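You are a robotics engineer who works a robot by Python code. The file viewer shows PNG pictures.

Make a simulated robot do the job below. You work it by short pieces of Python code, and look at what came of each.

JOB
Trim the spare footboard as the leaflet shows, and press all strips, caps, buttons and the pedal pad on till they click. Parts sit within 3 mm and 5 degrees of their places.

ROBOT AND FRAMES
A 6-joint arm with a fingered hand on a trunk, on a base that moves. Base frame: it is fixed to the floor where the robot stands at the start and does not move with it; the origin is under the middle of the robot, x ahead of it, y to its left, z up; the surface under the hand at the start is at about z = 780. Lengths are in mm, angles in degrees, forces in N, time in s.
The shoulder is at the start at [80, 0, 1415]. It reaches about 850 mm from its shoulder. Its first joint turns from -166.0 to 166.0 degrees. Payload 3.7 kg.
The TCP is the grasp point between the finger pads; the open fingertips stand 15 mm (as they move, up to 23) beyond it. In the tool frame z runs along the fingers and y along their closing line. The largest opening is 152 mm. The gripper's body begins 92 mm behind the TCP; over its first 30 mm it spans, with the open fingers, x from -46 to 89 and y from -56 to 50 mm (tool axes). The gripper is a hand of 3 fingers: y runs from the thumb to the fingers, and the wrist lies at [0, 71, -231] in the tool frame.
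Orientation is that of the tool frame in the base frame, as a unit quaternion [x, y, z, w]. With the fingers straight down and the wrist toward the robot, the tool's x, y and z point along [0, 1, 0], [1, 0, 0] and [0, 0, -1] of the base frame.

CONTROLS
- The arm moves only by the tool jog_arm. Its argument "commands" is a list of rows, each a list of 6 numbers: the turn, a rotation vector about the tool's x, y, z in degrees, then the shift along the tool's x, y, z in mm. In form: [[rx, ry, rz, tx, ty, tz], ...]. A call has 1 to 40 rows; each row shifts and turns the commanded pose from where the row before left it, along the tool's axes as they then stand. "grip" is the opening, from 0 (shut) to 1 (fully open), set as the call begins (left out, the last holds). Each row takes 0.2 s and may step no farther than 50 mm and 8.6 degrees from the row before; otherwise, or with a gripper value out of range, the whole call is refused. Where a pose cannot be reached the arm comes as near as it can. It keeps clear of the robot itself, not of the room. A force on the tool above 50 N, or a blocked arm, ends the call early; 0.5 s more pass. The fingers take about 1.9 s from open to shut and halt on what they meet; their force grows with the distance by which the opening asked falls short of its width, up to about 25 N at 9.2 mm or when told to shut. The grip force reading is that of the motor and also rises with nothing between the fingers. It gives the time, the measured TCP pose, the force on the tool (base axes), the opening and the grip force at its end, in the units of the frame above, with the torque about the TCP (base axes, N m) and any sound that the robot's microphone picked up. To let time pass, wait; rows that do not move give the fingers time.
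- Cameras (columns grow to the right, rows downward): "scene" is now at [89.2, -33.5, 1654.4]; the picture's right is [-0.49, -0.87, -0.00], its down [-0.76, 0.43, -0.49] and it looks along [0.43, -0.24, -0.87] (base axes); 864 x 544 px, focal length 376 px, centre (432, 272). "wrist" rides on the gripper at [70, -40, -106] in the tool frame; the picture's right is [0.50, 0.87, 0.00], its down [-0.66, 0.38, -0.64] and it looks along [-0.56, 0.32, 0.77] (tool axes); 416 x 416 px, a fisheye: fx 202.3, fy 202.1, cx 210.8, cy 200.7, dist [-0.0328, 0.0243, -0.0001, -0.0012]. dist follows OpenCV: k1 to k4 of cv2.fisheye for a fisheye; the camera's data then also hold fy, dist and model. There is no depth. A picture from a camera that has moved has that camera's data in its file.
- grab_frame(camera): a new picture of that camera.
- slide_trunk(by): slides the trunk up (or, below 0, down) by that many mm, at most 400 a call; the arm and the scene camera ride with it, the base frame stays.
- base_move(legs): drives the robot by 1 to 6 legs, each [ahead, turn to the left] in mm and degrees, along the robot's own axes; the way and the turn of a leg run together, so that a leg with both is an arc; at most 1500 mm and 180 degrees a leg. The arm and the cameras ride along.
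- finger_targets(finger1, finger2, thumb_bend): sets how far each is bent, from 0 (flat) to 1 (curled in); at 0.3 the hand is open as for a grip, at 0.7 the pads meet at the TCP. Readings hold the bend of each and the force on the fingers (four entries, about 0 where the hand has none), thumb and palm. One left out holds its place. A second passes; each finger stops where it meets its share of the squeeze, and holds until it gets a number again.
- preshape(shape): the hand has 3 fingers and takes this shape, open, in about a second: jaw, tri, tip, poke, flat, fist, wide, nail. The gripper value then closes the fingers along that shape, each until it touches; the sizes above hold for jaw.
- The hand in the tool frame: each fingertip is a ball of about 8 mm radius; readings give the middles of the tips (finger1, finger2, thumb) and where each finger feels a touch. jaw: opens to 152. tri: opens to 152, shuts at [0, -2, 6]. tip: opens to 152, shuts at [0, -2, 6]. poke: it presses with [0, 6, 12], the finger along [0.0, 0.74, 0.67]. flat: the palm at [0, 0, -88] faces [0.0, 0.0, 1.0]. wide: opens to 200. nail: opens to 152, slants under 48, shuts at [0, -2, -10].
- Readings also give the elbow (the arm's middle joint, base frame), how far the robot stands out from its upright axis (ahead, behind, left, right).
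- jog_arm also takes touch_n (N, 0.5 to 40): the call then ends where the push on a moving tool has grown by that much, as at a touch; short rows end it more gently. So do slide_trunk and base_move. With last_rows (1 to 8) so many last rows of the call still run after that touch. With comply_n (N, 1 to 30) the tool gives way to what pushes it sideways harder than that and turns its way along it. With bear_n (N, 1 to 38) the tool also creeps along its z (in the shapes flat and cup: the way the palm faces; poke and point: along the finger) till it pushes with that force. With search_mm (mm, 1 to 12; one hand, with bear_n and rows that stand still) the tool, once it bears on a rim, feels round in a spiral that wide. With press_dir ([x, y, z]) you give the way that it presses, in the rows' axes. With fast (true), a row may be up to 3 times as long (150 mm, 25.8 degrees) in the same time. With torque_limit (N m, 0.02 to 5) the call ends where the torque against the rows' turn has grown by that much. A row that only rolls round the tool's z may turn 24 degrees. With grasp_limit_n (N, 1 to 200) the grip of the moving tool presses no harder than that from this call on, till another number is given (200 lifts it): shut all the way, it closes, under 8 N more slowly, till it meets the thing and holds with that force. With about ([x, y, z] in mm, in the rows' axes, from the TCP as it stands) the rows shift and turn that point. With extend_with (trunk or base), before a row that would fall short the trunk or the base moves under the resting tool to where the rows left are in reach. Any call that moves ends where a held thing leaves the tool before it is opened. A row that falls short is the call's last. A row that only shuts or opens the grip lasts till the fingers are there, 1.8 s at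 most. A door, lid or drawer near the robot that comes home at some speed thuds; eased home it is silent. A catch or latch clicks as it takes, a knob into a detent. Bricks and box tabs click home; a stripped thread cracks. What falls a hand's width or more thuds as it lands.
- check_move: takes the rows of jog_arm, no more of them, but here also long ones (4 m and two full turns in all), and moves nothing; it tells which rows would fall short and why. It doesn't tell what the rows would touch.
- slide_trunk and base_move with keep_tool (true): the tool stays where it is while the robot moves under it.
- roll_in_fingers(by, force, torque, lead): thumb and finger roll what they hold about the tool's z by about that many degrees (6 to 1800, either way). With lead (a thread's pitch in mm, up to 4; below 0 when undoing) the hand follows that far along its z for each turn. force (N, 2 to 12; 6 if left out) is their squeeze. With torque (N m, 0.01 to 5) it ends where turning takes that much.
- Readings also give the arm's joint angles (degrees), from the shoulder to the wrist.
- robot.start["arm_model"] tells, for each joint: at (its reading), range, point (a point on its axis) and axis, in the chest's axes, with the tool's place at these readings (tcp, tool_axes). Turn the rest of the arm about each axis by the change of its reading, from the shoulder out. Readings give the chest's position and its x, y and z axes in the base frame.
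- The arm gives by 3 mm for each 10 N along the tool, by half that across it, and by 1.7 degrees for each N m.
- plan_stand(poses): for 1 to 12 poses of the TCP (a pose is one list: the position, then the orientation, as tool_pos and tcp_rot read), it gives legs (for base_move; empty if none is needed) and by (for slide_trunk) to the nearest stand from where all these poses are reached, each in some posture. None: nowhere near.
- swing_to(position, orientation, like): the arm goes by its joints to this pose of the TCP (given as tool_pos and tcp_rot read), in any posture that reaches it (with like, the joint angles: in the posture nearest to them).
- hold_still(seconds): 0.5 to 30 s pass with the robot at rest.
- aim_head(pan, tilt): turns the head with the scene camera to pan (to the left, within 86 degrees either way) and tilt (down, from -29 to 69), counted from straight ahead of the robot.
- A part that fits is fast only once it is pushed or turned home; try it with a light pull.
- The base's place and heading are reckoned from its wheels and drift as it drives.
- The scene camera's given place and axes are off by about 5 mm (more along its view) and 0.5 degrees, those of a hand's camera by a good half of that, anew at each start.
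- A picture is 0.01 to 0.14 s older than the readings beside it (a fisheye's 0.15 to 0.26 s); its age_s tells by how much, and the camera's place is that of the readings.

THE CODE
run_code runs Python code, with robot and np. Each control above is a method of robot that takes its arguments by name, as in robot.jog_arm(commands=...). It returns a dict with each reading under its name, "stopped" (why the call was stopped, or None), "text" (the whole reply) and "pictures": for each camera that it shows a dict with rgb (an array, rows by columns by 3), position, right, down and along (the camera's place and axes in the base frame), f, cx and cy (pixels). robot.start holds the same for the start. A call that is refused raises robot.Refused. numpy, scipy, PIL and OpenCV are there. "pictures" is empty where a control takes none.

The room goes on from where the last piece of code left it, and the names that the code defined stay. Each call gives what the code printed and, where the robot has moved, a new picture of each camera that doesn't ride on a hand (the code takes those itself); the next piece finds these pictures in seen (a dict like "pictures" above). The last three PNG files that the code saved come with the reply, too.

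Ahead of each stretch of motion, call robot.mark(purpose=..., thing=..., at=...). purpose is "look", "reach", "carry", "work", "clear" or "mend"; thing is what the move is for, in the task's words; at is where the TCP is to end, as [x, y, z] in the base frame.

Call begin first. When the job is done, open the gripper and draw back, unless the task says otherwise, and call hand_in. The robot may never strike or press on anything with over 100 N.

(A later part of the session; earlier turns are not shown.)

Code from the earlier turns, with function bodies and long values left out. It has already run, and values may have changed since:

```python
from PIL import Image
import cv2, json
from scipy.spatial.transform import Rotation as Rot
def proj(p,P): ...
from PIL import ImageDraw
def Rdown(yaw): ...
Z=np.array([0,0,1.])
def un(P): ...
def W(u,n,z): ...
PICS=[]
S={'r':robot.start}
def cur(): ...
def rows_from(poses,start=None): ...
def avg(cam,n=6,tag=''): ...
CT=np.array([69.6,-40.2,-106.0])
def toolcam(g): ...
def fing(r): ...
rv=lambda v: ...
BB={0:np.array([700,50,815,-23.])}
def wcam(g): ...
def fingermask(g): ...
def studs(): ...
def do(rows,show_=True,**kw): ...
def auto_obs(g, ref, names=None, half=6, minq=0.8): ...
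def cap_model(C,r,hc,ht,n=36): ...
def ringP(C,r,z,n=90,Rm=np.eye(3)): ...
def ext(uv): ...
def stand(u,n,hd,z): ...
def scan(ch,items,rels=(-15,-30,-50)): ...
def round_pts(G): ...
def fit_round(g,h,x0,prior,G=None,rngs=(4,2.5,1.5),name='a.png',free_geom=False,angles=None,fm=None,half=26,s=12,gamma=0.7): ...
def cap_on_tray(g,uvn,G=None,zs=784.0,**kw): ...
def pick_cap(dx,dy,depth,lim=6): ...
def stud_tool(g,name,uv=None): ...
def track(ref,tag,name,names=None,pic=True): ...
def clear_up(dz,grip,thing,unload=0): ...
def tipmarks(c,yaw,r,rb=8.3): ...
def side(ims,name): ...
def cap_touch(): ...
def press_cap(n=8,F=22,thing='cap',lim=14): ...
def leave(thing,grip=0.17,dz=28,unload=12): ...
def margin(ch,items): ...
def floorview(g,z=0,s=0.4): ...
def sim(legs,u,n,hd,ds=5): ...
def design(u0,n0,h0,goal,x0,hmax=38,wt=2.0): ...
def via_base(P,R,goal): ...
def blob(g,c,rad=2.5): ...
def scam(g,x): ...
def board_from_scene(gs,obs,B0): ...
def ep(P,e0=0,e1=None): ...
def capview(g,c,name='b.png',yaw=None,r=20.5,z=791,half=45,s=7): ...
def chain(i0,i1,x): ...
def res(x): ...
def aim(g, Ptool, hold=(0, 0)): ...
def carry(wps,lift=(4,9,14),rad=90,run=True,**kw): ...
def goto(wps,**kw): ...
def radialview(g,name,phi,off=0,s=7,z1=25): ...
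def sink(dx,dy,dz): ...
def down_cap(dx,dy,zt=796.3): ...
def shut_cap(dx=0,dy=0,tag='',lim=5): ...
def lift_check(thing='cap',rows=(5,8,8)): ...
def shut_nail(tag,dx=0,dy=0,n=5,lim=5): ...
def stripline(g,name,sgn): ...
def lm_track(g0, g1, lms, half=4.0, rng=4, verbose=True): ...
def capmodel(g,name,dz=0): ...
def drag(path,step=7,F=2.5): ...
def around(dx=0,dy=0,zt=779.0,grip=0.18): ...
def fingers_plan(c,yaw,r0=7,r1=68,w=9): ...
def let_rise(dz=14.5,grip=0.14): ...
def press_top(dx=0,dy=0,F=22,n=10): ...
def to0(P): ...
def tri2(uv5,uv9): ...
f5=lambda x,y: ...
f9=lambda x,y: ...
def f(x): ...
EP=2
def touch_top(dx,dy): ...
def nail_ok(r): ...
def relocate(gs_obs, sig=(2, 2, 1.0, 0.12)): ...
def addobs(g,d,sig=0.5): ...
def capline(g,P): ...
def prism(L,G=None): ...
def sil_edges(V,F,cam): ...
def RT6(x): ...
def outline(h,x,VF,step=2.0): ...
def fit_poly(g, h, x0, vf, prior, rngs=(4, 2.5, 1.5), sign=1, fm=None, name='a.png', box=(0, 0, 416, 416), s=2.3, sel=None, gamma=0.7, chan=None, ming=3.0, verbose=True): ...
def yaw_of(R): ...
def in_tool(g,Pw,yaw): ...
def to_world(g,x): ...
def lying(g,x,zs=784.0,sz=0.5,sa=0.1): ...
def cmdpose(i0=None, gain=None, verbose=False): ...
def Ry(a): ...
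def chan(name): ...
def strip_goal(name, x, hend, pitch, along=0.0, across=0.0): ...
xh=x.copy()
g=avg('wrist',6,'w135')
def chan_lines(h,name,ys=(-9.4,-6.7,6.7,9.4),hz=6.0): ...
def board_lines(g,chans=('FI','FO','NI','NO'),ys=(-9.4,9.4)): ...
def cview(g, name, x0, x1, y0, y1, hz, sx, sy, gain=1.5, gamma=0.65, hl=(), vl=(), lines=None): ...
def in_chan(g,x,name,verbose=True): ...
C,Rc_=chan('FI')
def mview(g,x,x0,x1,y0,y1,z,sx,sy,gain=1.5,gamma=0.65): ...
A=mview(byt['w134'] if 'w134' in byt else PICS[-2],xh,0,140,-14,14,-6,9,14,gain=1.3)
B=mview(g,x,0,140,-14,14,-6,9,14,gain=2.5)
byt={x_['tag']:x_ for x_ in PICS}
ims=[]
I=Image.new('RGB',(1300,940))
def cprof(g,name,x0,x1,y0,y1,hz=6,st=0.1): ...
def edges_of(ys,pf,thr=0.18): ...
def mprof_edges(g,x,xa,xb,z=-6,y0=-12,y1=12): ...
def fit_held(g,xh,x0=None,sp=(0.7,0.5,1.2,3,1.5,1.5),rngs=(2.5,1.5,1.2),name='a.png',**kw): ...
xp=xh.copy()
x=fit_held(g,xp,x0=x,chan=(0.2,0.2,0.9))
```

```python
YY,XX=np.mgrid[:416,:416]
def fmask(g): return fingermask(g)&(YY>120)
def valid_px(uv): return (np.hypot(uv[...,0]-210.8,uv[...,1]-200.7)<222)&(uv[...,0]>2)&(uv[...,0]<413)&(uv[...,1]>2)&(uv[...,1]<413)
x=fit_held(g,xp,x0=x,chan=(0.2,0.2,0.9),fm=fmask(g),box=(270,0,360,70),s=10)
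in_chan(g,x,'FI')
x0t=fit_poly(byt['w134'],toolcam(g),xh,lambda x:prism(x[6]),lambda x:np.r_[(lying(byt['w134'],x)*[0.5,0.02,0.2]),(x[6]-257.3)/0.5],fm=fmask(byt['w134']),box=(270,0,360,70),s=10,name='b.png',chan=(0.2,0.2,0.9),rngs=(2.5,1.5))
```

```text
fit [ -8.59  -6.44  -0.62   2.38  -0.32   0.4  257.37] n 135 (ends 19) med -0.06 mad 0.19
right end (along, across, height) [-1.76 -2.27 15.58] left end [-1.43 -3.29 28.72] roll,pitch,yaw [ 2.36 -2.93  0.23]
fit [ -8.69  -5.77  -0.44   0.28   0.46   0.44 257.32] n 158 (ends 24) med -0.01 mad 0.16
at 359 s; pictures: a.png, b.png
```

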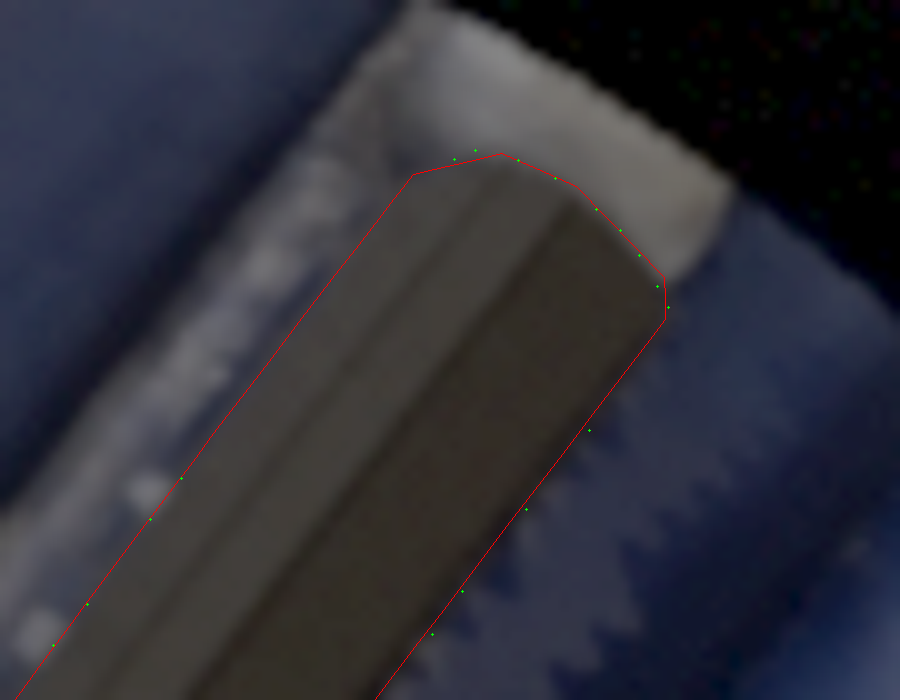

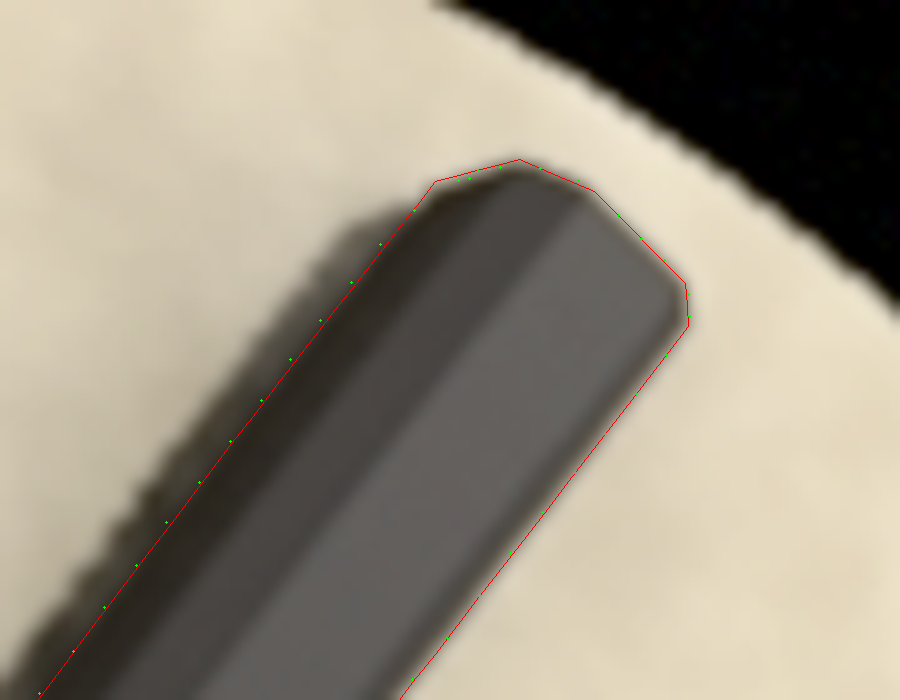

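```python
def move_to(T,Rt,w=(0.4,0.38,0.22),mix=0.25,extra=None,**kw):
    # short straight move from the commanded pose; mix = share of the last stop's error that is taken to persist
    pc,Rc=cmdpose(); p,R=cur(); pc=pc+mix*(p-pc); Rc=rv(mix*np.degrees(Rot.from_matrix(R@Rc.T).as_rotvec()))@Rc
    v=np.degrees(Rot.from_matrix(Rt@Rc.T).as_rotvec()); c=np.cumsum(w); poses=[(pc+k*(T-pc),rv(k*v)@Rc) for k in c]
    rows=rows_from(poses,start=(pc,Rc)); print('step',np.round(np.sum(rows,0),2)); return do(rows+(extra or []),**kw)
print(cmdpose(verbose=True)[0],cur()[0])
xh=x.copy(); T,Rt=strip_goal('FI',xh,2.8,2.6,along=-0.3,across=-0.8); print(un(T),T[2])
r=move_to(T,Rt); fing(r)
g=avg('wrist',6,'w136')
x=fit_held(g,xh,chan=(0.2,0.2,0.9),fm=fmask(g),box=(240,0,360,100),s=8,sp=(0.5,0.4,0.7,3,1.5,1.5))
in_chan(g,x,'FI'); print('cam',(Rc_.T@(wcam(g)['position']-C)).round(1))
for xa,xb in ((10,50),(60,100),(100,125),(-110,-60)): print(xa,'FI',edges_of(*cprof(g,'FI',xa,xb,-16,16)),'\n      FO',edges_of(*cprof(g,'FI',xa,xb,-62,-33)))
cview(g,'FI',-140,150,-25,25,6,4.5,14,hl=(-10.2,-7.4,5.8,8.6),vl=(129,-129),gain=2).save('b.png')
```

```text
352.9 [-0.4  2.1  2.3] [0. 0. 0.]
353.7 [ 0.7 -1.9 -0.2] [ 0.14 -0.1  -0.02]
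354.8 [ 0.6 -1.3 -0.5] [ 0.03  0.02 -0.02]
359.5 [ 3.3 -0.2  2.1] [-0.09 -0.02 -0.27]
[796.83538477 167.81727504 827.64031007] [799.4 167.7 829.3]
[463.94570889 668.14108648] 815.5300649878814
step [-2.3   0.4  -0.    1.12  1.27 12.51]
t 360.5 pos [796.1, 167.8, 815.3] un [464.  668.3] yaw -21.65 z [-0.0232  0.052  -0.9984] F [-0.4, 0.1, -0.6] T [0.0, 0.0, 0.0] w 15.9 gf 7.2 stop None {'touch': [[11.2, 0.5, -6.0], [-9.6, 0.2, -4.8], [-0.2, -11.7, -8.5]], "joints allow a turn about the tool's z of": [60.0, -20.0]}
   tips [[13.2, 6.8, -12.2], [-11.9, 7.0, -10.9], [0.8, -16.7, -10.4]] ff [3.7, 4.6, 0.0, 0.0, 8.4, 0.0] bend [0.73, 0.73, 0.57]
fit [ -8.46  -6.97  -1.15   3.96   0.92   0.9  257.37] n 143 (ends 14) med -0.05 mad 0.23
right end (along, across, height) [0.27 0.42 5.76] left end [ 0.35 -1.57 11.69] roll,pitch,yaw [ 1.55 -1.32  0.44]
cam [  81.1  -37.7 -108.5]
10 FI [(-10.9, 13), (-8.1, -6), (-5.5, -7), (-1.3, 4), (1.6, -4), (3.0, 3), (9.1, -2), (10.8, 3)] 
      FO [(-55.7, 46), (-52.5, -23), (-48.1, 10), (-43.9, -12), (-39.6, 15), (-36.4, -36)]
60 FI [(-10.8, 18), (-9.2, 8), (-7.9, -12), (-5.5, -6), (-4.0, 3), (-1.4, 6), (1.7, -7), (2.9, 4), (9.4, -6)] 
      FO [(-58.0, -12), (-55.5, 61), (-53.3, 15), (-52.3, -52), (-43.0, -16), (-39.5, 38), (-36.3, -60)]
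100 FI [(-10.7, 21), (-9.2, 11), (-7.9, -10), (-5.6, -17), (-4.1, 6), (-1.4, 7), (1.9, -9), (2.9, 5), (9.4, -7)] 
      FO [(-52.2, -10), (-42.1, -9), (-39.5, 27), (-36.2, -39)]
-110 FI [(-15.4, -3), (-11.4, 7), (-9.2, 7), (-5.6, -13), (2.7, 5), (11.1, 7)] 
      FO [(-60.7, -7), (-58.7, -6), (-48.2, 2), (-45.8, 2), (-44.1, 2)]
at 361 s; pictures: scene, a.png, b.png
```

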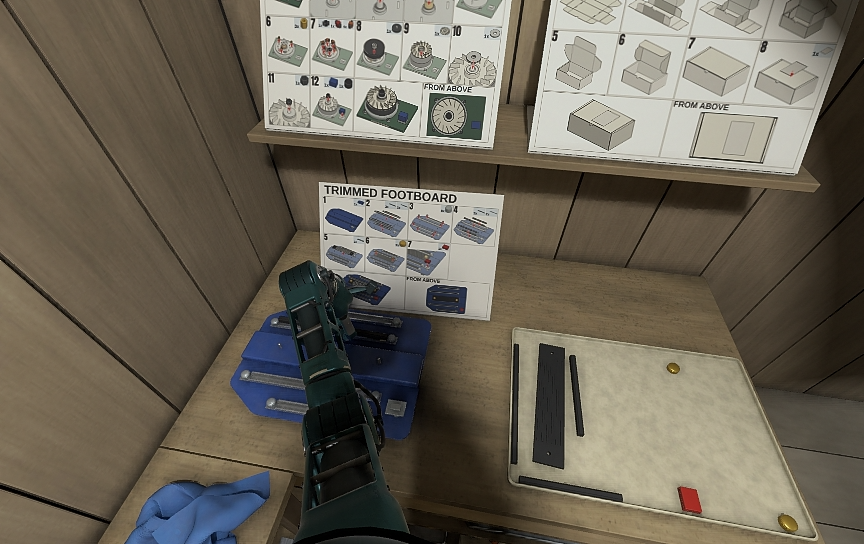

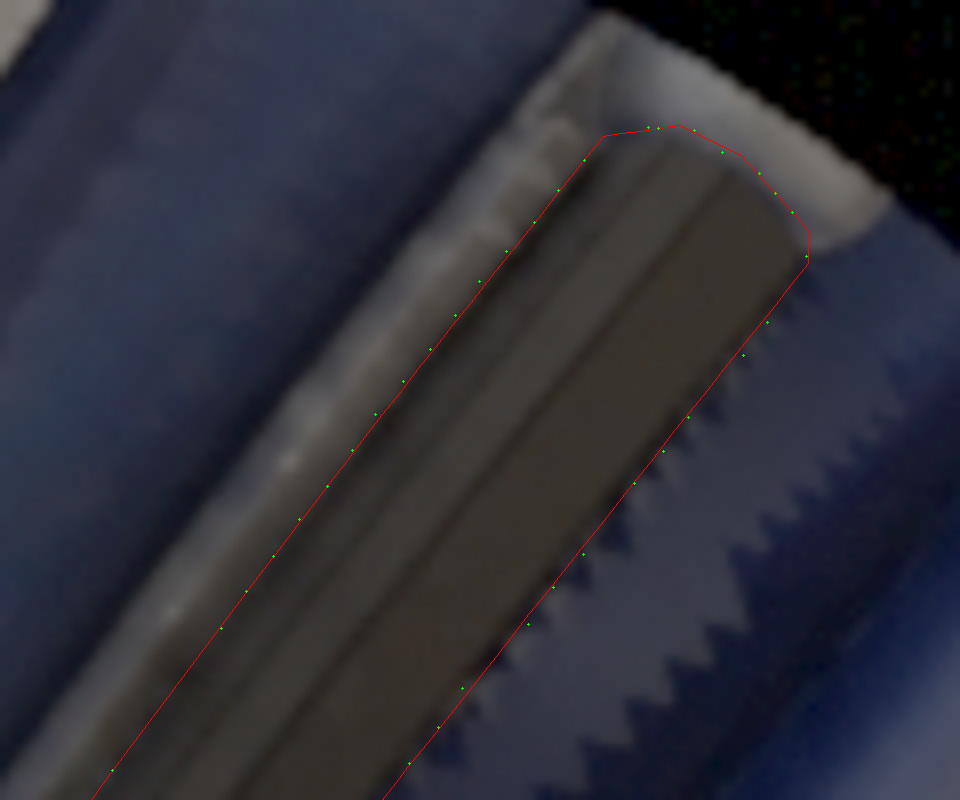

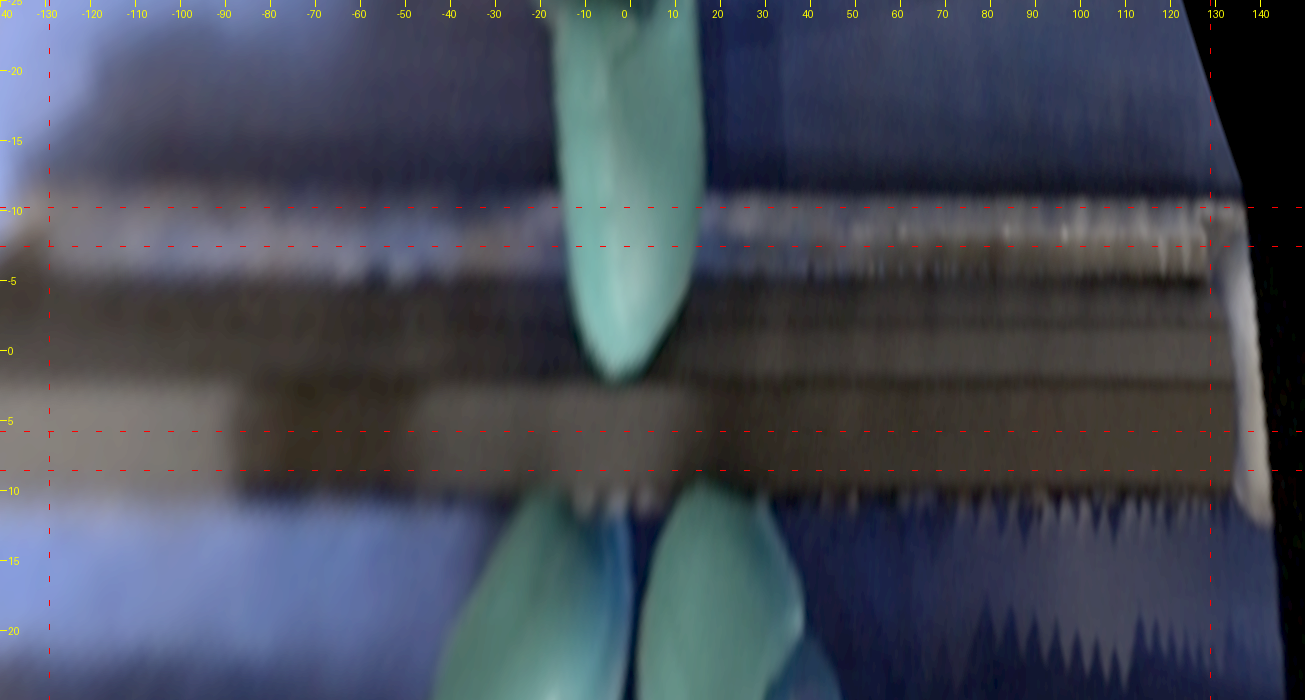

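```python
byt={x_['tag']:x_ for x_ in PICS}
for t in ('w135','w136'):
    print(t)
    for a,b in ((30,60),(70,100),(100,122),(-110,-60),(-125,-110)): mprof_edges(byt[t],xh,a,b)
ims=[mview(byt[t],xh,-150,140,-14,14,-6,4.5,14,gain=2.5) for t in ('w135','w136')]
I=Image.new('RGB',(1305,790)); I.paste(ims[0],(0,0)); I.paste(ims[1],(0,396)); I.save('b.png')
```

```text
w135
model [np.float64(-7.7), np.float64(-4.9), np.float64(-0.8), np.float64(5.8), np.float64(7.2)] seen [(-11.2, -5), (-10.0, 2), (-7.7, -11), (-6.3, 2), (-4.9, -4), (-3.9, 4), (-1.1, -7), (0.2, 2), (6.2, -4), (7.6, 2)]
model [np.float64(-7.7), np.float64(-4.9), np.float64(-0.8), np.float64(5.8), np.float64(7.2)] seen [(-11.8, 4), (-10.7, -12), (-7.6, -6), (-4.9, -5), (-3.9, 5), (-1.0, -11), (0.1, 4), (6.1, -6), (7.5, 2)]
model [np.float64(-7.7), np.float64(-4.9), np.float64(-0.8), np.float64(5.8), np.float64(7.2)] seen [(-11.6, 19), (-10.2, -11), (-9.0, -15), (-7.9, 4), (-4.9, -7), (-3.9, 5), (-0.9, -12), (0.1, 4), (6.2, -6), (7.6, 5)]
model [np.float64(-7.7), np.float64(-4.9), np.float64(-0.8), np.float64(5.8), np.float64(7.2)] seen [(-11.0, -6), (-7.7, -29), (-0.5, 9), (7.0, 14), (11.4, -5)]
model [np.float64(-7.7), np.float64(-4.9), np.float64(-0.8), np.float64(5.8), np.float64(7.2)] seen [(-7.2, -20), (-0.7, 11), (7.2, 13)]
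w136
model [np.float64(-7.7), np.float64(-4.9), np.float64(-0.8), np.float64(5.8), np.float64(7.2)] seen [(-11.7, 5), (-9.6, -6), (-7.4, -9), (-6.0, 3), (-3.5, 4), (-0.7, -6), (0.6, 3), (6.9, -5)]
model [np.float64(-7.7), np.float64(-4.9), np.float64(-0.8), np.float64(5.8), np.float64(7.2)] seen [(-11.6, 16), (-10.4, 8), (-9.1, -12), (-6.8, -6), (-5.3, 4), (-2.9, 6), (0.1, -7), (1.2, 5), (7.4, -7), (8.9, 3)]
model [np.float64(-7.7), np.float64(-4.9), np.float64(-0.8), np.float64(5.8), np.float64(7.2)] seen [(-11.5, 21), (-8.8, -10), (-6.6, -16), (-5.1, 7), (-2.5, 7), (0.6, -9), (1.7, 5), (8.0, -7), (9.3, 3)]
model [np.float64(-7.7), np.float64(-4.9), np.float64(-0.8), np.float64(5.8), np.float64(7.2)] seen [(-9.4, -12), (-5.3, 2), (-2.2, 9), (5.3, 5), (7.8, -2)]
model [np.float64(-7.7), np.float64(-4.9), np.float64(-0.8), np.float64(5.8), np.float64(7.2)] seen [(-11.0, -11), (-8.7, -13), (-2.8, 12), (4.7, 15), (7.4, -2)]
at 361 s; pictures: b.png
```

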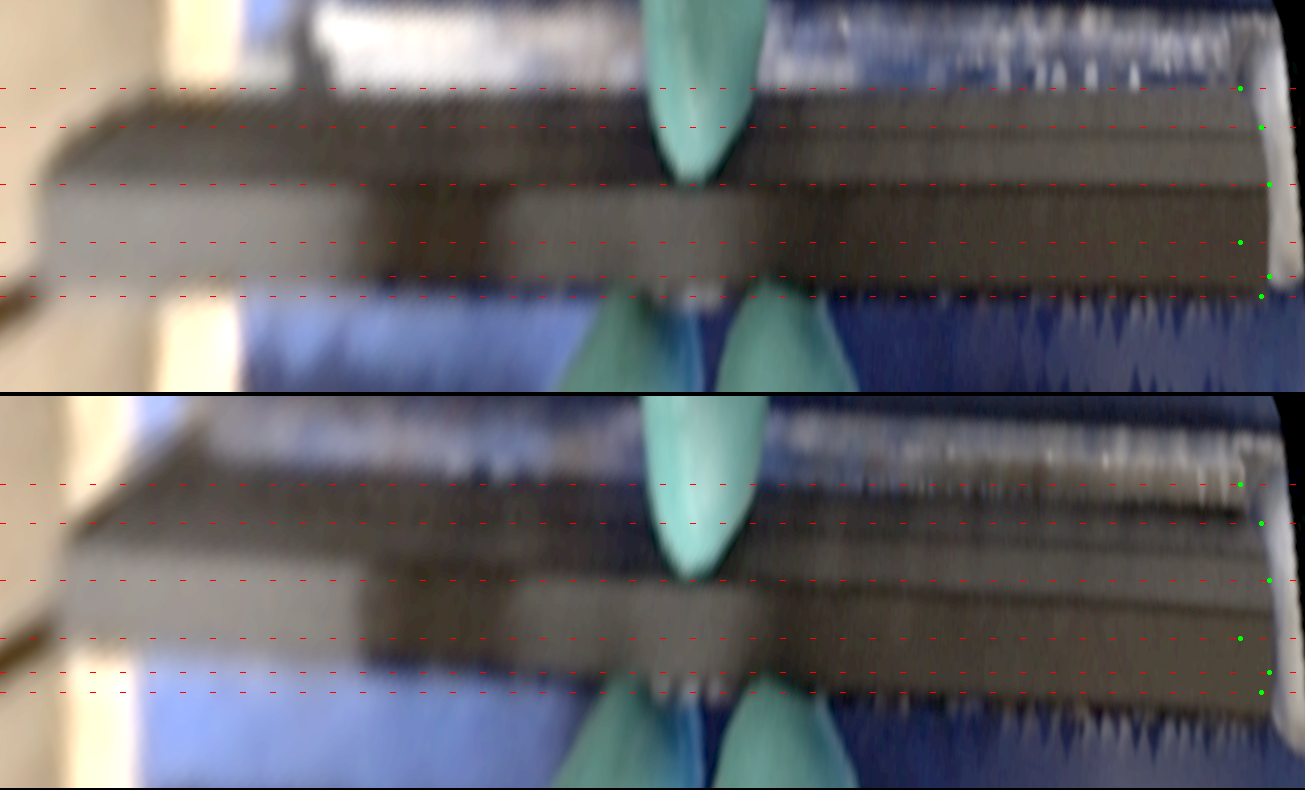

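```python
g2=avg('wrist',16,'w137')
A=cview(g2,'FI',80,146,-16,16,6,19,19,gain=3.0,gamma=0.8); A.save('a.png')
cview(byt['w135'],'FI',80,146,-17.3,14.7,6,19,19,gain=3.0,gamma=0.8).save('b.png')
r=S['r']; print(r['torque'],r['wrist_force'])
```

```text
[0.0, 0.0, 0.0] [-0.4, 0.1, -0.6]
at 361 s; pictures: a.png, b.png
```

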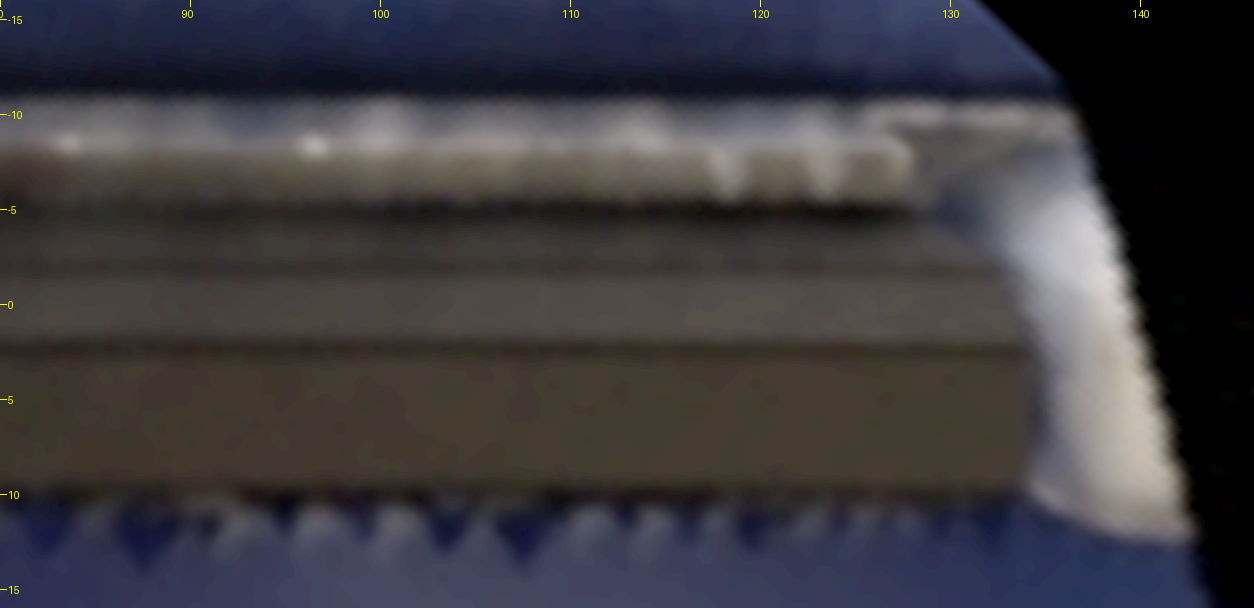

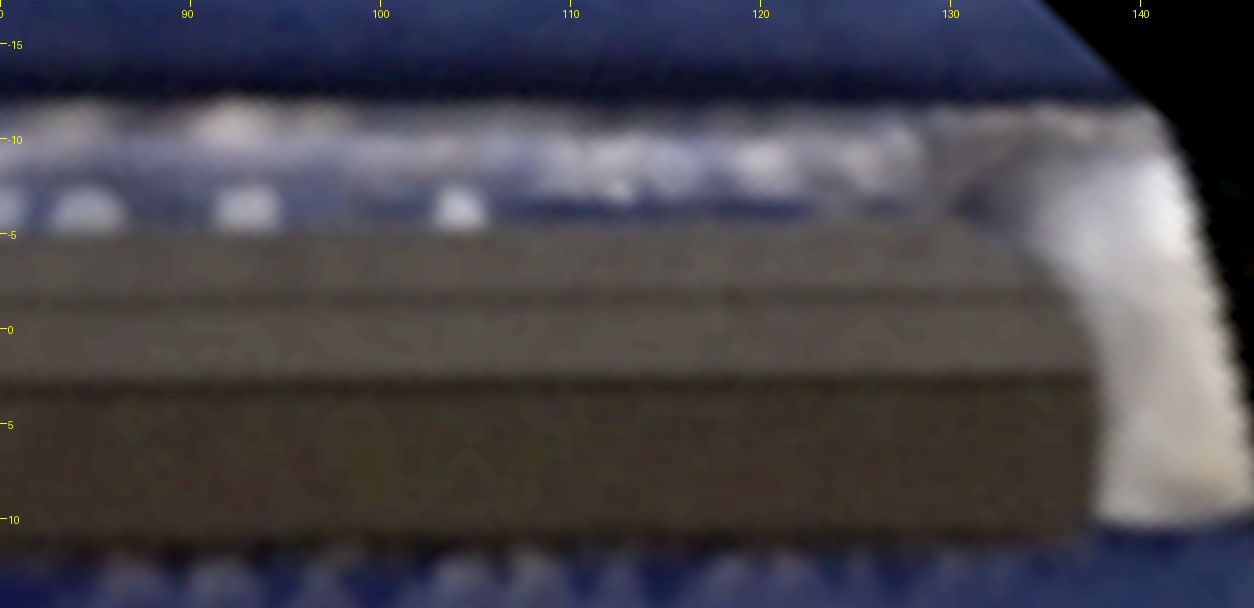

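```python
r=do([[0,0,-0.2,0,0.9,0.6],[0,0,-0.15,0,0.6,1.5],[0,0,0,0,0.2,1.5]]); fing(r)
g=avg('wrist',10,'w138')
def chan_frame(g,name='FI',ref=('FO',46.5)):
    for xa,xb in ((10,50),(60,100),(100,122),(-110,-60)): print(xa,edges_of(*cprof(g,name,xa,xb,-16,16)))
def held(g,xh,**kw):
    return fit_held(g,xh,chan=(0.2,0.2,0.9),fm=fmask(g),name=None,sp=(0.5,0.4,0.7,3,1.5,1.5),sel=lambda Pm,uv:not(Pm[2]>-4),**kw)
x2=held(g,x); in_chan(g,x2,'FI'); chan_frame(g); print('cam',(Rc_.T@(wcam(g)['position']-C)).round(1))
cview(g,'FI',-140,150,-18,18,6,4.5,16,vl=(129,-129),gain=2.5).save('b.png'); cview(g,'FI',80,146,-16,16,6,16,16,gain=3.0,gamma=0.8).save('a.png')
```

```text
t 361.3 pos [795.0, 167.6, 811.8] un [463.4 667.4] yaw -21.50 z [-0.0238  0.0492 -0.9985] F [0.6, -0.7, 0.7] T [0.0, 0.02, -0.02] w 16.3 gf 6.5 stop None {'touch': [[11.2, 0.2, -5.7], [-9.6, 0.4, -4.8], [-0.4, -12.2, -6.8]], "joints allow a turn about the tool's z of": [60.0, -20.0]}
   tips [[13.0, 7.0, -11.5], [-11.9, 7.0, -10.9], [0.8, -16.7, -10.4]] ff [4.2, 4.5, 0.0, 0.1, 10.5, 0.0] bend [0.73, 0.73, 0.57]
fit [ -8.6   -6.94  -1.01   4.92   1.46   0.49 257.37] n 75 (ends 16) med -0.06 mad 0.18
right end (along, across, height) [-0.03  0.51  3.85] left end [-0.01  0.95  7.05] roll,pitch,yaw [ 2.61 -0.71 -0.1 ]
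10 [(-11.4, 12), (-8.2, -3), (-7.4, -3), (-5.7, -6), (-1.4, 3), (1.3, -4), (2.6, 4), (8.8, -4), (10.4, 3)]
60 [(-11.3, 18), (-9.5, 11), (-8.3, -8), (-6.1, -14), (-4.1, 5), (-2.0, 6), (1.1, -7), (2.3, 5), (8.7, -7)]
100 [(-11.2, 18), (-9.4, 18), (-8.2, -6), (-6.1, -24), (-4.4, 7), (-2.1, 7), (1.0, -9), (2.0, 6), (8.5, -9), (9.9, 5)]
-110 [(-14.2, -3), (-10.1, 7), (-4.8, -11), (3.3, 7), (11.2, 7)]
cam [  80.6  -36.4 -105.5]
at 361 s; pictures: scene, b.png, a.png
```

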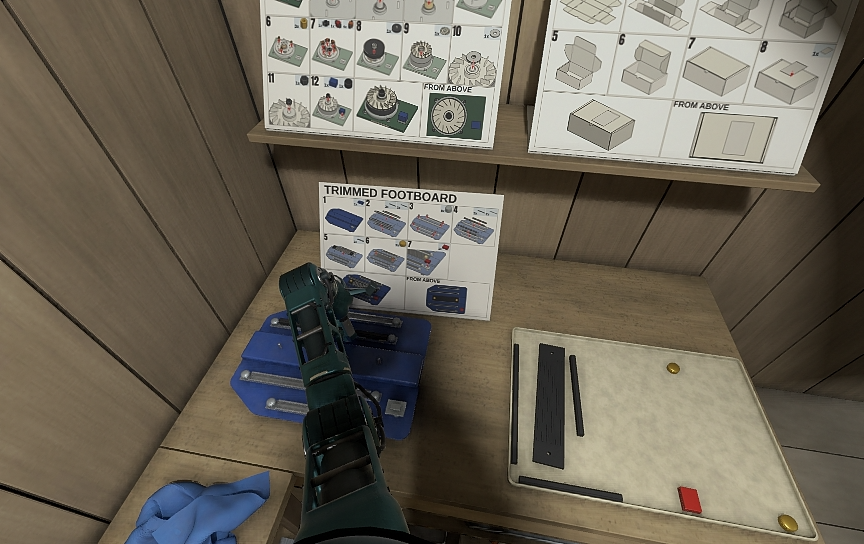

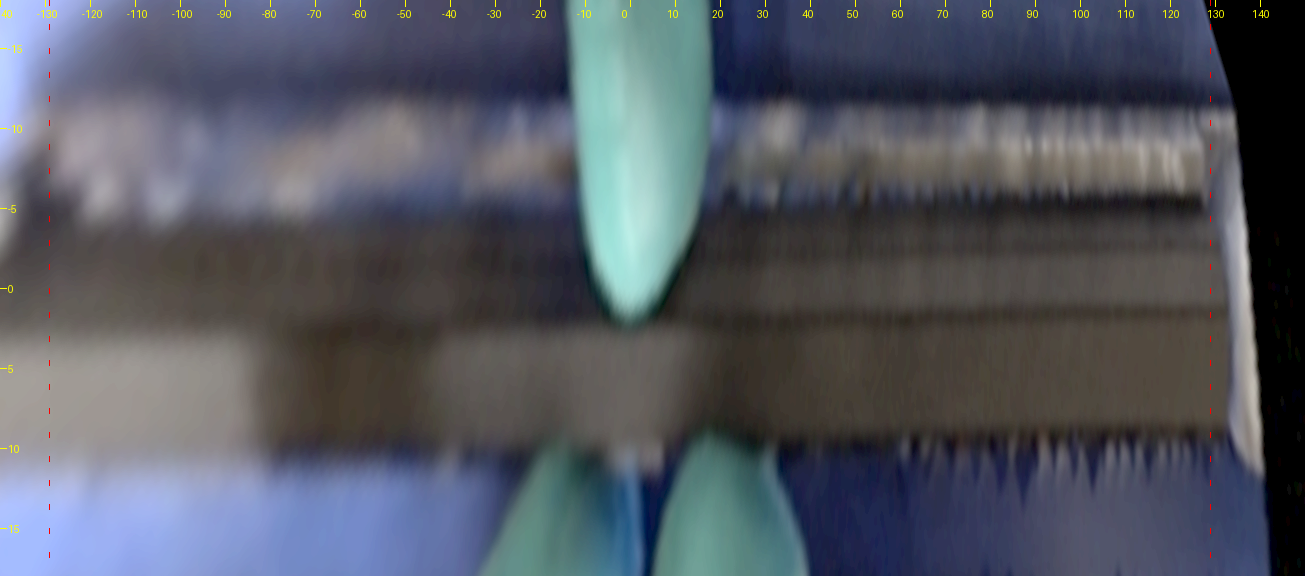

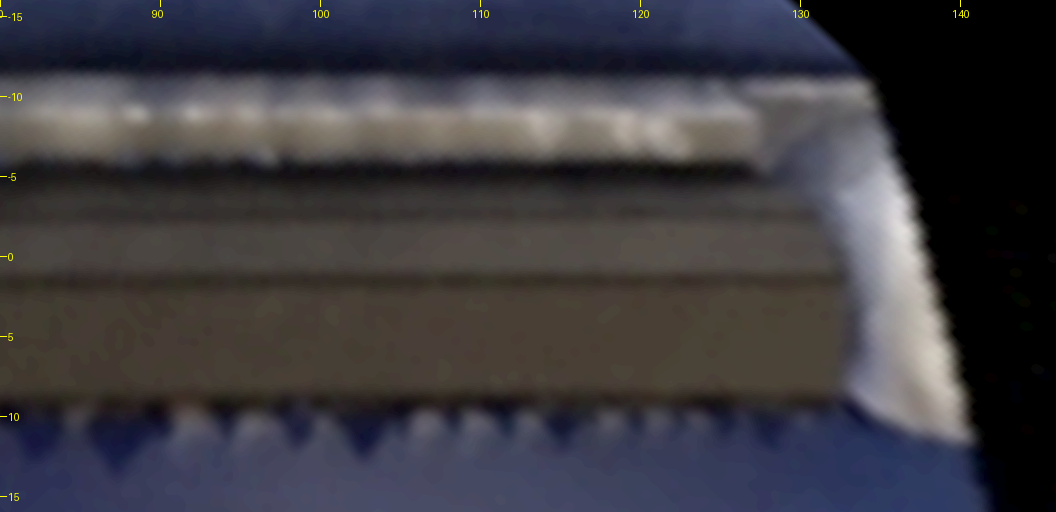

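```python
r=do([[0,0.7,0,0,0,0.8],[0,0.7,0,0,0,0.5]]+[[0]*6]*3,bear_n=4); fing(r)
g=avg('wrist',10,'w139')
x3=held(g,x2); in_chan(g,x3,'FI'); chan_frame(g); print('cam',(Rc_.T@(wcam(g)['position']-C)).round(1))
cview(g,'FI',-150,150,-18,18,6,4.3,16,vl=(129,-129),gain=2.5).save('b.png')
```

```text
t 362.5 pos [794.3, 167.3, 811.7] un [462.8 666.8] yaw -21.42 z [-0.0314  0.0318 -0.999 ] F [-0.8, 0.3, 3.9] T [-0.02, -0.05, 0.03] w 16.8 gf 7.3 stop None {'mean force': [-0.4, -0.08, 3.24], 'touch': [[10.4, 0.4, -6.4], [-10.1, -0.3, -5.8], [0.9, -13.5, -6.1]], "joints allow a turn about the tool's z of": [50.0, -20.0]}
   tips [[11.1, 6.3, -12.4], [-11.9, 7.0, -10.9], [0.8, -16.7, -10.4]] ff [4.7, 5.0, 0.0, 0.0, 13.5, 0.0] bend [0.73, 0.73, 0.57]
fit [ -8.59  -6.91  -1.06   5.26   1.01   0.64 257.37] n 73 (ends 17) med 0.13 mad 0.20
right end (along, across, height) [-0.09  0.57  4.92] left end [-0.09  1.19  4.83] roll,pitch,yaw [ 2.87  0.02 -0.14]
10 [(-10.7, 10), (-7.6, -4), (-5.5, -7), (-1.4, 3), (1.2, -4), (2.6, 3), (8.8, -3), (10.5, 3)]
60 [(-10.6, 24), (-7.8, -14), (-5.6, -9), (-1.8, 5), (1.2, -8), (2.4, 4), (8.9, -6)]
100 [(-10.5, 23), (-9.1, 11), (-7.7, -14), (-6.6, -8), (-5.4, -12), (-4.1, 8), (-1.9, 6), (1.2, -9), (2.2, 5), (8.8, -8)]
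-110 [(-15.5, -3), (-14.4, -3), (-10.8, 8), (-5.6, -9), (2.8, 7), (10.5, 7), (13.1, -2)]
cam [  78.3  -36.7 -106.5]
at 363 s; pictures: scene, b.png
```

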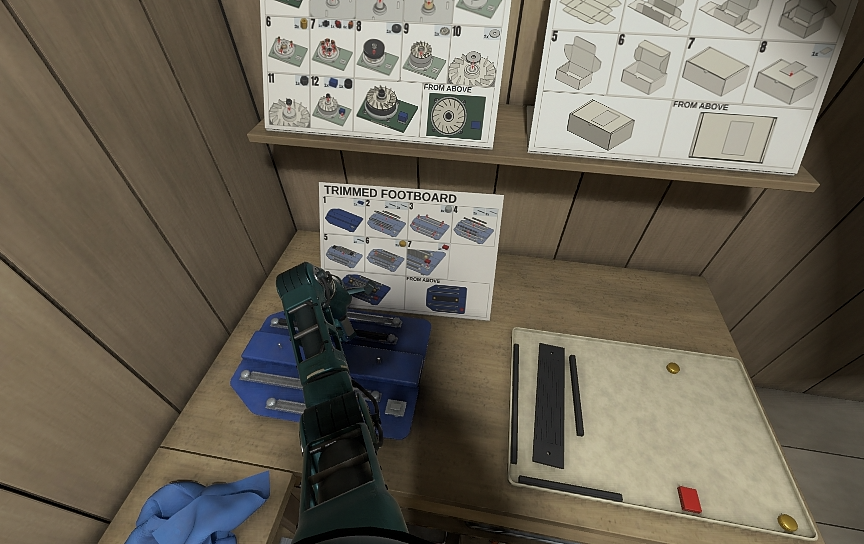

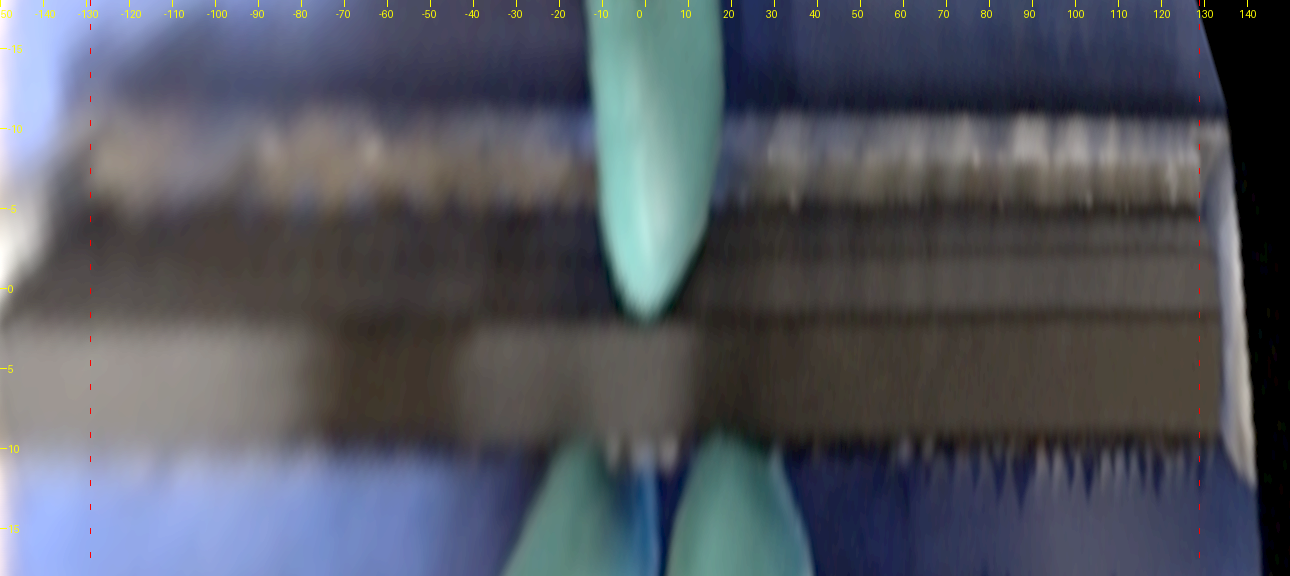

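```python
def over_strip(name,along=0.0,z=824.0,across=0.0,yoff=1.5):
    C,Rc_=chan(name); T=C+Rc_[:,0]*along+Rc_[:,1]*(across+yoff); T[2]=z; return T,Rc_
T,Rt=over_strip('FI',0,824.5,across=0.6)
robot.mark(purpose='work',thing='long rubber strip',at=[float(T[0].round()),float(T[1].round()),816])
pc,Rc=cmdpose(); print(pc,cur()[0]); p1=pc.copy(); p1[2]=819.5; p2=T*0.5+pc*0.5; p2[2]=824.5
v=np.degrees(Rot.from_matrix(Rt@Rc.T).as_rotvec())
r=do([[0]*6]+rows_from([(p1,rv(v*0.4)@Rc),(p2,rv(v*0.8)@Rc),(T,Rt)],start=(pc,Rc)),grip=0.165); fing(r)
g=avg('wrist',10,'w140')
def fit_in_chan(g,name,L,h0=3.0,across=0.6,**kw):
    C,Rc_=chan(name); x0=np.r_[in_tool(g,C+Z*h0+Rc_[:,1]*across,BB[EP][3]),L]
    x=fit_poly(g,toolcam(g),x0,lambda x:prism(x[6]),lambda x:np.r_[(x[:6]-x0[:6])/[1,0.5,2,2,1,0.2],(x[6]-L)/0.05],sign=1,rngs=(3,2,1.3),ming=2.5,name=None,chan=(0.2,0.2,0.9),fm=fmask(g),sel=lambda Pm,uv:not(Pm[2]>-4)); in_chan(g,x,name); return x
fit_in_chan(g,'FI',257.37); chan_frame(g); print('cam',(Rc_.T@(wcam(g)['position']-C)).round(1))
cview(g,'FI',-150,150,-18,18,6,4.3,16,vl=(129,-129),gain=2.5).save('b.png')
```

```text
[794.0774068  168.36389975 809.126     ] [794.3 167.3 811.7]
t 364.4 pos [803.0, 173.2, 824.0] un [471.7 672.6] yaw -22.02 z [-0.0056  0.0011 -1.    ] F [-0.4, 0.2, -0.4] T [0.0, 0.0, -0.02] w 24.5 gf 0.1 stop None {"joints allow a turn about the tool's z of": [50.0, -20.0]}
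   tips [[18.0, 10.0, -10.3], [-17.9, 10.3, -9.2], [-0.4, -20.6, -9.8]] ff [0.0, 0.1, 0.1, 0.1, 0.1, 0.0] bend [0.7, 0.7, 0.55]
fit [-8.1000e-01 -1.1900e+00  1.3580e+01  1.0400e+00  2.1000e-01  1.3000e-01
  2.5737e+02] n 81 (ends 15) med 0.00 mad 0.19
right end (along, across, height) [-0.56  0.86  3.57] left end [-0.56  0.59  2.55] roll,pitch,yaw [0.78 0.23 0.06]
10 [(-14.6, -3), (-10.8, 15), (-7.8, -8), (-6.0, -8), (-2.4, 4), (0.5, -7), (9.1, 6), (10.7, -3)]
60 [(-10.8, 19), (-9.4, 8), (-7.8, -9), (-5.8, -13), (-4.2, 5), (-2.4, 5), (0.4, -7), (1.6, 4), (8.0, -6), (9.3, 6), (10.7, -4)]
100 [(-10.7, 19), (-9.2, 15), (-5.8, -21), (-4.2, 8), (-2.4, 6), (0.5, -7), (1.6, 5), (8.1, -8)]
-110 [(-15.0, -3), (-10.8, 10), (-5.8, -13), (1.2, 7), (8.8, 13), (11.1, -7)]
cam [  68.7  -37.9 -121.9]
at 364 s; pictures: scene, b.png
```

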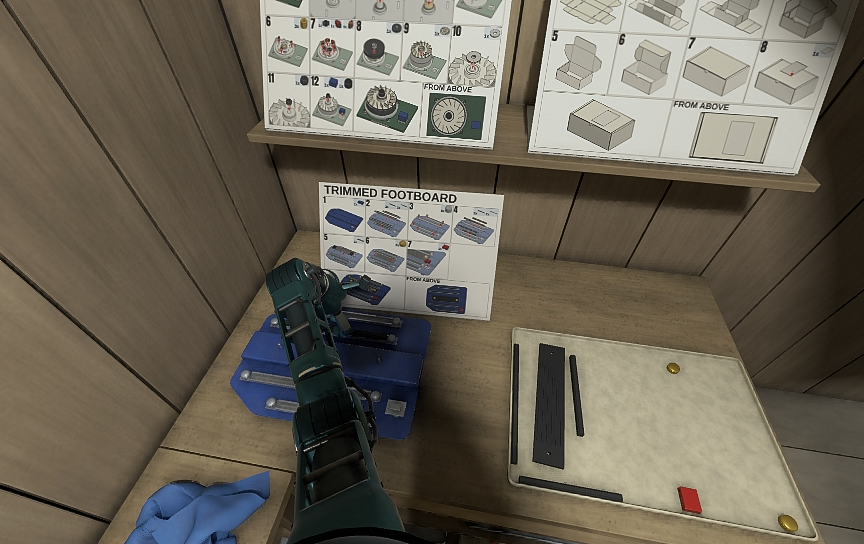

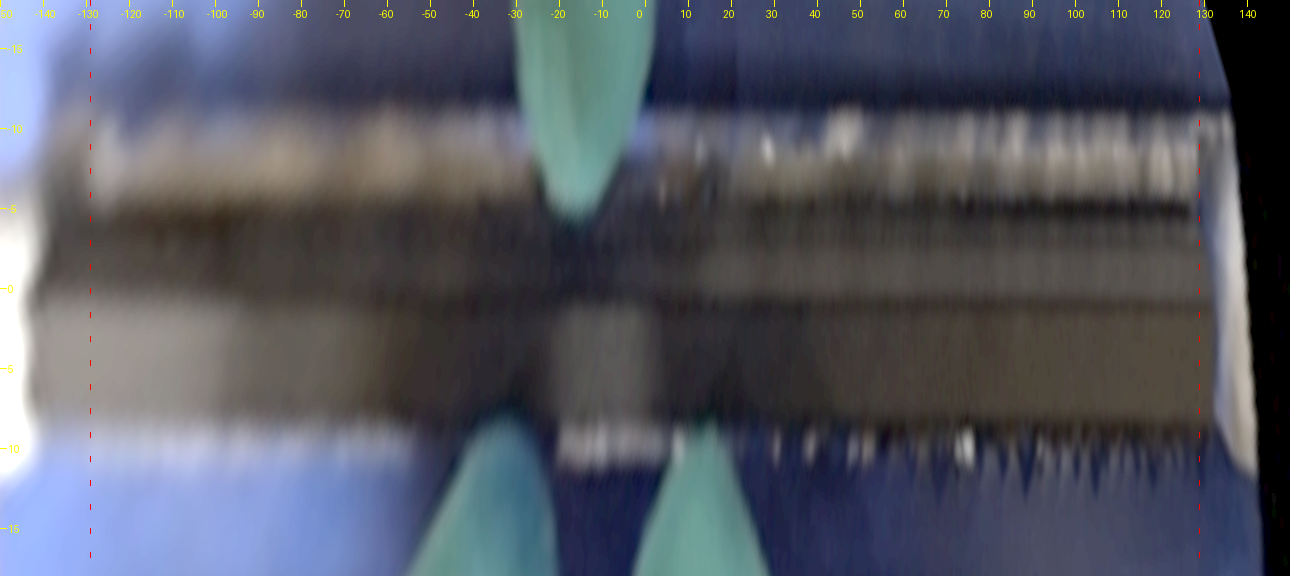

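```python
r=press_top(0,0,F=24,n=10)
g=avg('wrist',8,'w141'); fit_in_chan(g,'FI',257.37,h0=1); chan_frame(g); print('cam',(Rc_.T@(wcam(g)['position']-C)).round(1))
cview(g,'FI',-150,150,-18,18,6,4.3,16,vl=(129,-129),gain=2.5).save('b.png')
```

```text
t 367.4 pos [804.2, 174.8, 817.8] un [473.6 673. ] yaw -22.02 z [ 0.015   0.0029 -0.9999] F [-6.3, 0.3, 24.2] T [0.09, 0.0, 0.05] w 0.0 gf 12.1 stop None {'mean force': [-4.23, 0.8, 16.53], 'touch': [None, [-2.7, 1.4, -5.4], None], "joints allow a turn about the tool's z of": [50.0, -20.0], 'heard': 'snap'}
   tips [[6.3, 4.5, -10.5], [-6.3, 3.2, -10.7], [-0.2, -6.8, -11.1]] ff [0.0, 40.9, 0.0, 0.0, 0.1, 0.1] bend [0.76, 0.76, 0.9]
fit [  1.34  -1.03   8.28  -0.54   1.05   0.26 257.37] n 70 (ends 8) med 0.01 mad 0.17
right end (along, across, height) [-0.02  0.8   2.74] left end [-0.01  0.42  0.38] roll,pitch,yaw [0.18 0.52 0.09]
10 [(-10.8, 15), (-7.9, -8), (-6.0, -7), (-3.2, 4), (-0.4, -7), (8.6, 11), (10.3, -10)]
60 [(-10.7, 21), (-9.3, 8), (-7.9, -8), (-6.0, -15), (-3.2, 6), (-0.4, -7), (0.8, 5), (7.1, -6), (8.7, 13), (10.3, -14)]
100 [(-10.7, 21), (-9.3, 14), (-7.8, -9), (-5.9, -20), (-4.6, 8), (-3.1, 6), (-0.2, -7), (0.9, 5), (7.3, -9), (8.8, 23), (10.3, -22)]
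-110 [(-15.1, -4), (-10.7, 9), (-6.0, -10), (-0.0, 8), (7.7, 19), (10.4, -14)]
cam [  68.1  -36.3 -115.1]
at 367 s; pictures: scene, b.png
```

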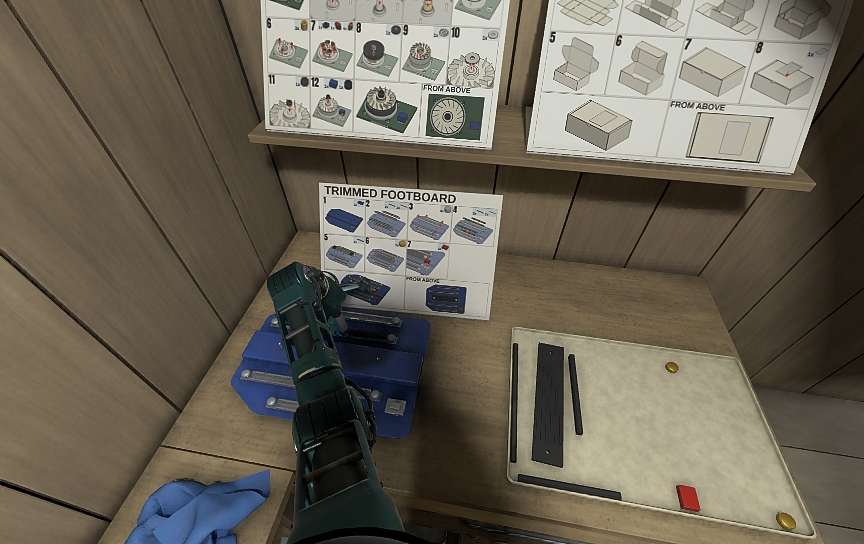

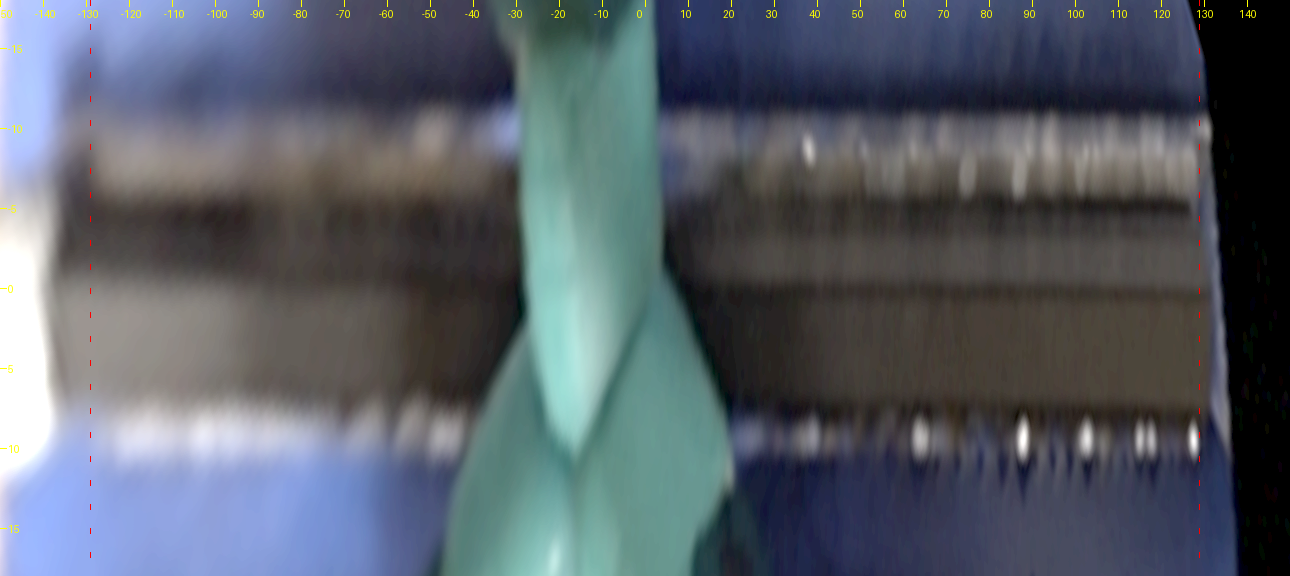

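```python
def hover_pick(Cun,yw,thing,via,zh=812,xoff=0.0,grip=0.19,lift=(5,12),rad=110,yoff=4.1,zg=785):
    C=W(*Cun,784); Rg=Rdown(yw); T=C+Rg[:,1]*yoff+Rg[:,0]*xoff; T[2]=zh
    robot.mark(purpose='reach',thing=thing,at=[float(T[0].round()),float(T[1].round()),float(zg)])
    r=carry(via+[(T+Z*26-0*Rg[:,1],Rg),(T,Rg)],lift=lift,rad=rad,grip=grip); return C
def on_tray(g,C,yw,L,name='a.png',**kw):
    x=fit_poly(g,toolcam(g),np.r_[in_tool(g,C,yw),L],lambda x:prism(x[6]),lambda x:np.r_[lying(g,x),(x[6]-L)/0.7],fm=fmask(g),name=name,**kw)
    P,Rw=to_world(g,x); print('world',un(P).round(1),P[2].round(1),'yaw %.2f'%yaw_of(Rw)); return x,P,Rw
yw=-112.4
C1=hover_pick((-71,627.5),yw,'short rubber strip',[(W(400,668,862),Rdown(-32)),(W(120,645,862),Rdown(-78))])
g=avg('wrist',6,'w142'); x,P,Rw=on_tray(g,C1,yw,177.3)
gs=avg('scene',8,'s12')
```

```text
max err 0.0 J6min -96 J7 -145..-117 J4min 61 elbow zmin 978 (n 364)
[[454, 671, 842], [423, 669, 852], [384, 666, 858], [345, 663, 861], [306, 660, 862], [267, 657, 862], [228, 654, 862], [189, 651, 862], [150, 647, 860], [111, 644, 858], [72, 640, 855], [34, 637, 851], [-5, 633, 845], [-43, 630, 838], [-67, 627, 826], [-67, 627, 812]]
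t 371.4 pos [549.3, -305.3, 812.8] un [-67.8 624.8] yaw -112.73 z [-0.0024 -0.0016 -1.    ] F [-0.2, -0.2, 0.2] T [0.01, 0.0, 0.02] w 27.5 gf 0.1 stop None {"joints allow a turn about the tool's z of": [80.0, -50.0]}
   tips [[19.6, 11.0, -10.2], [-19.6, 11.0, -8.9], [0.4, -22.6, -8.7]] ff [0.1, 0.0, 0.1, 0.0, 0.0, 0.0] bend [0.68, 0.68, 0.54]
fit [-4.0800e+00 -2.0500e+00  2.9380e+01 -1.4000e-01 -2.0000e-02 -6.8000e-01
  1.7618e+02] n 119 (ends 24) med -0.00 mad 0.18
world [-70.  628.7] 783.2 yaw -112.07
at 371 s; pictures: scene, a.png
```

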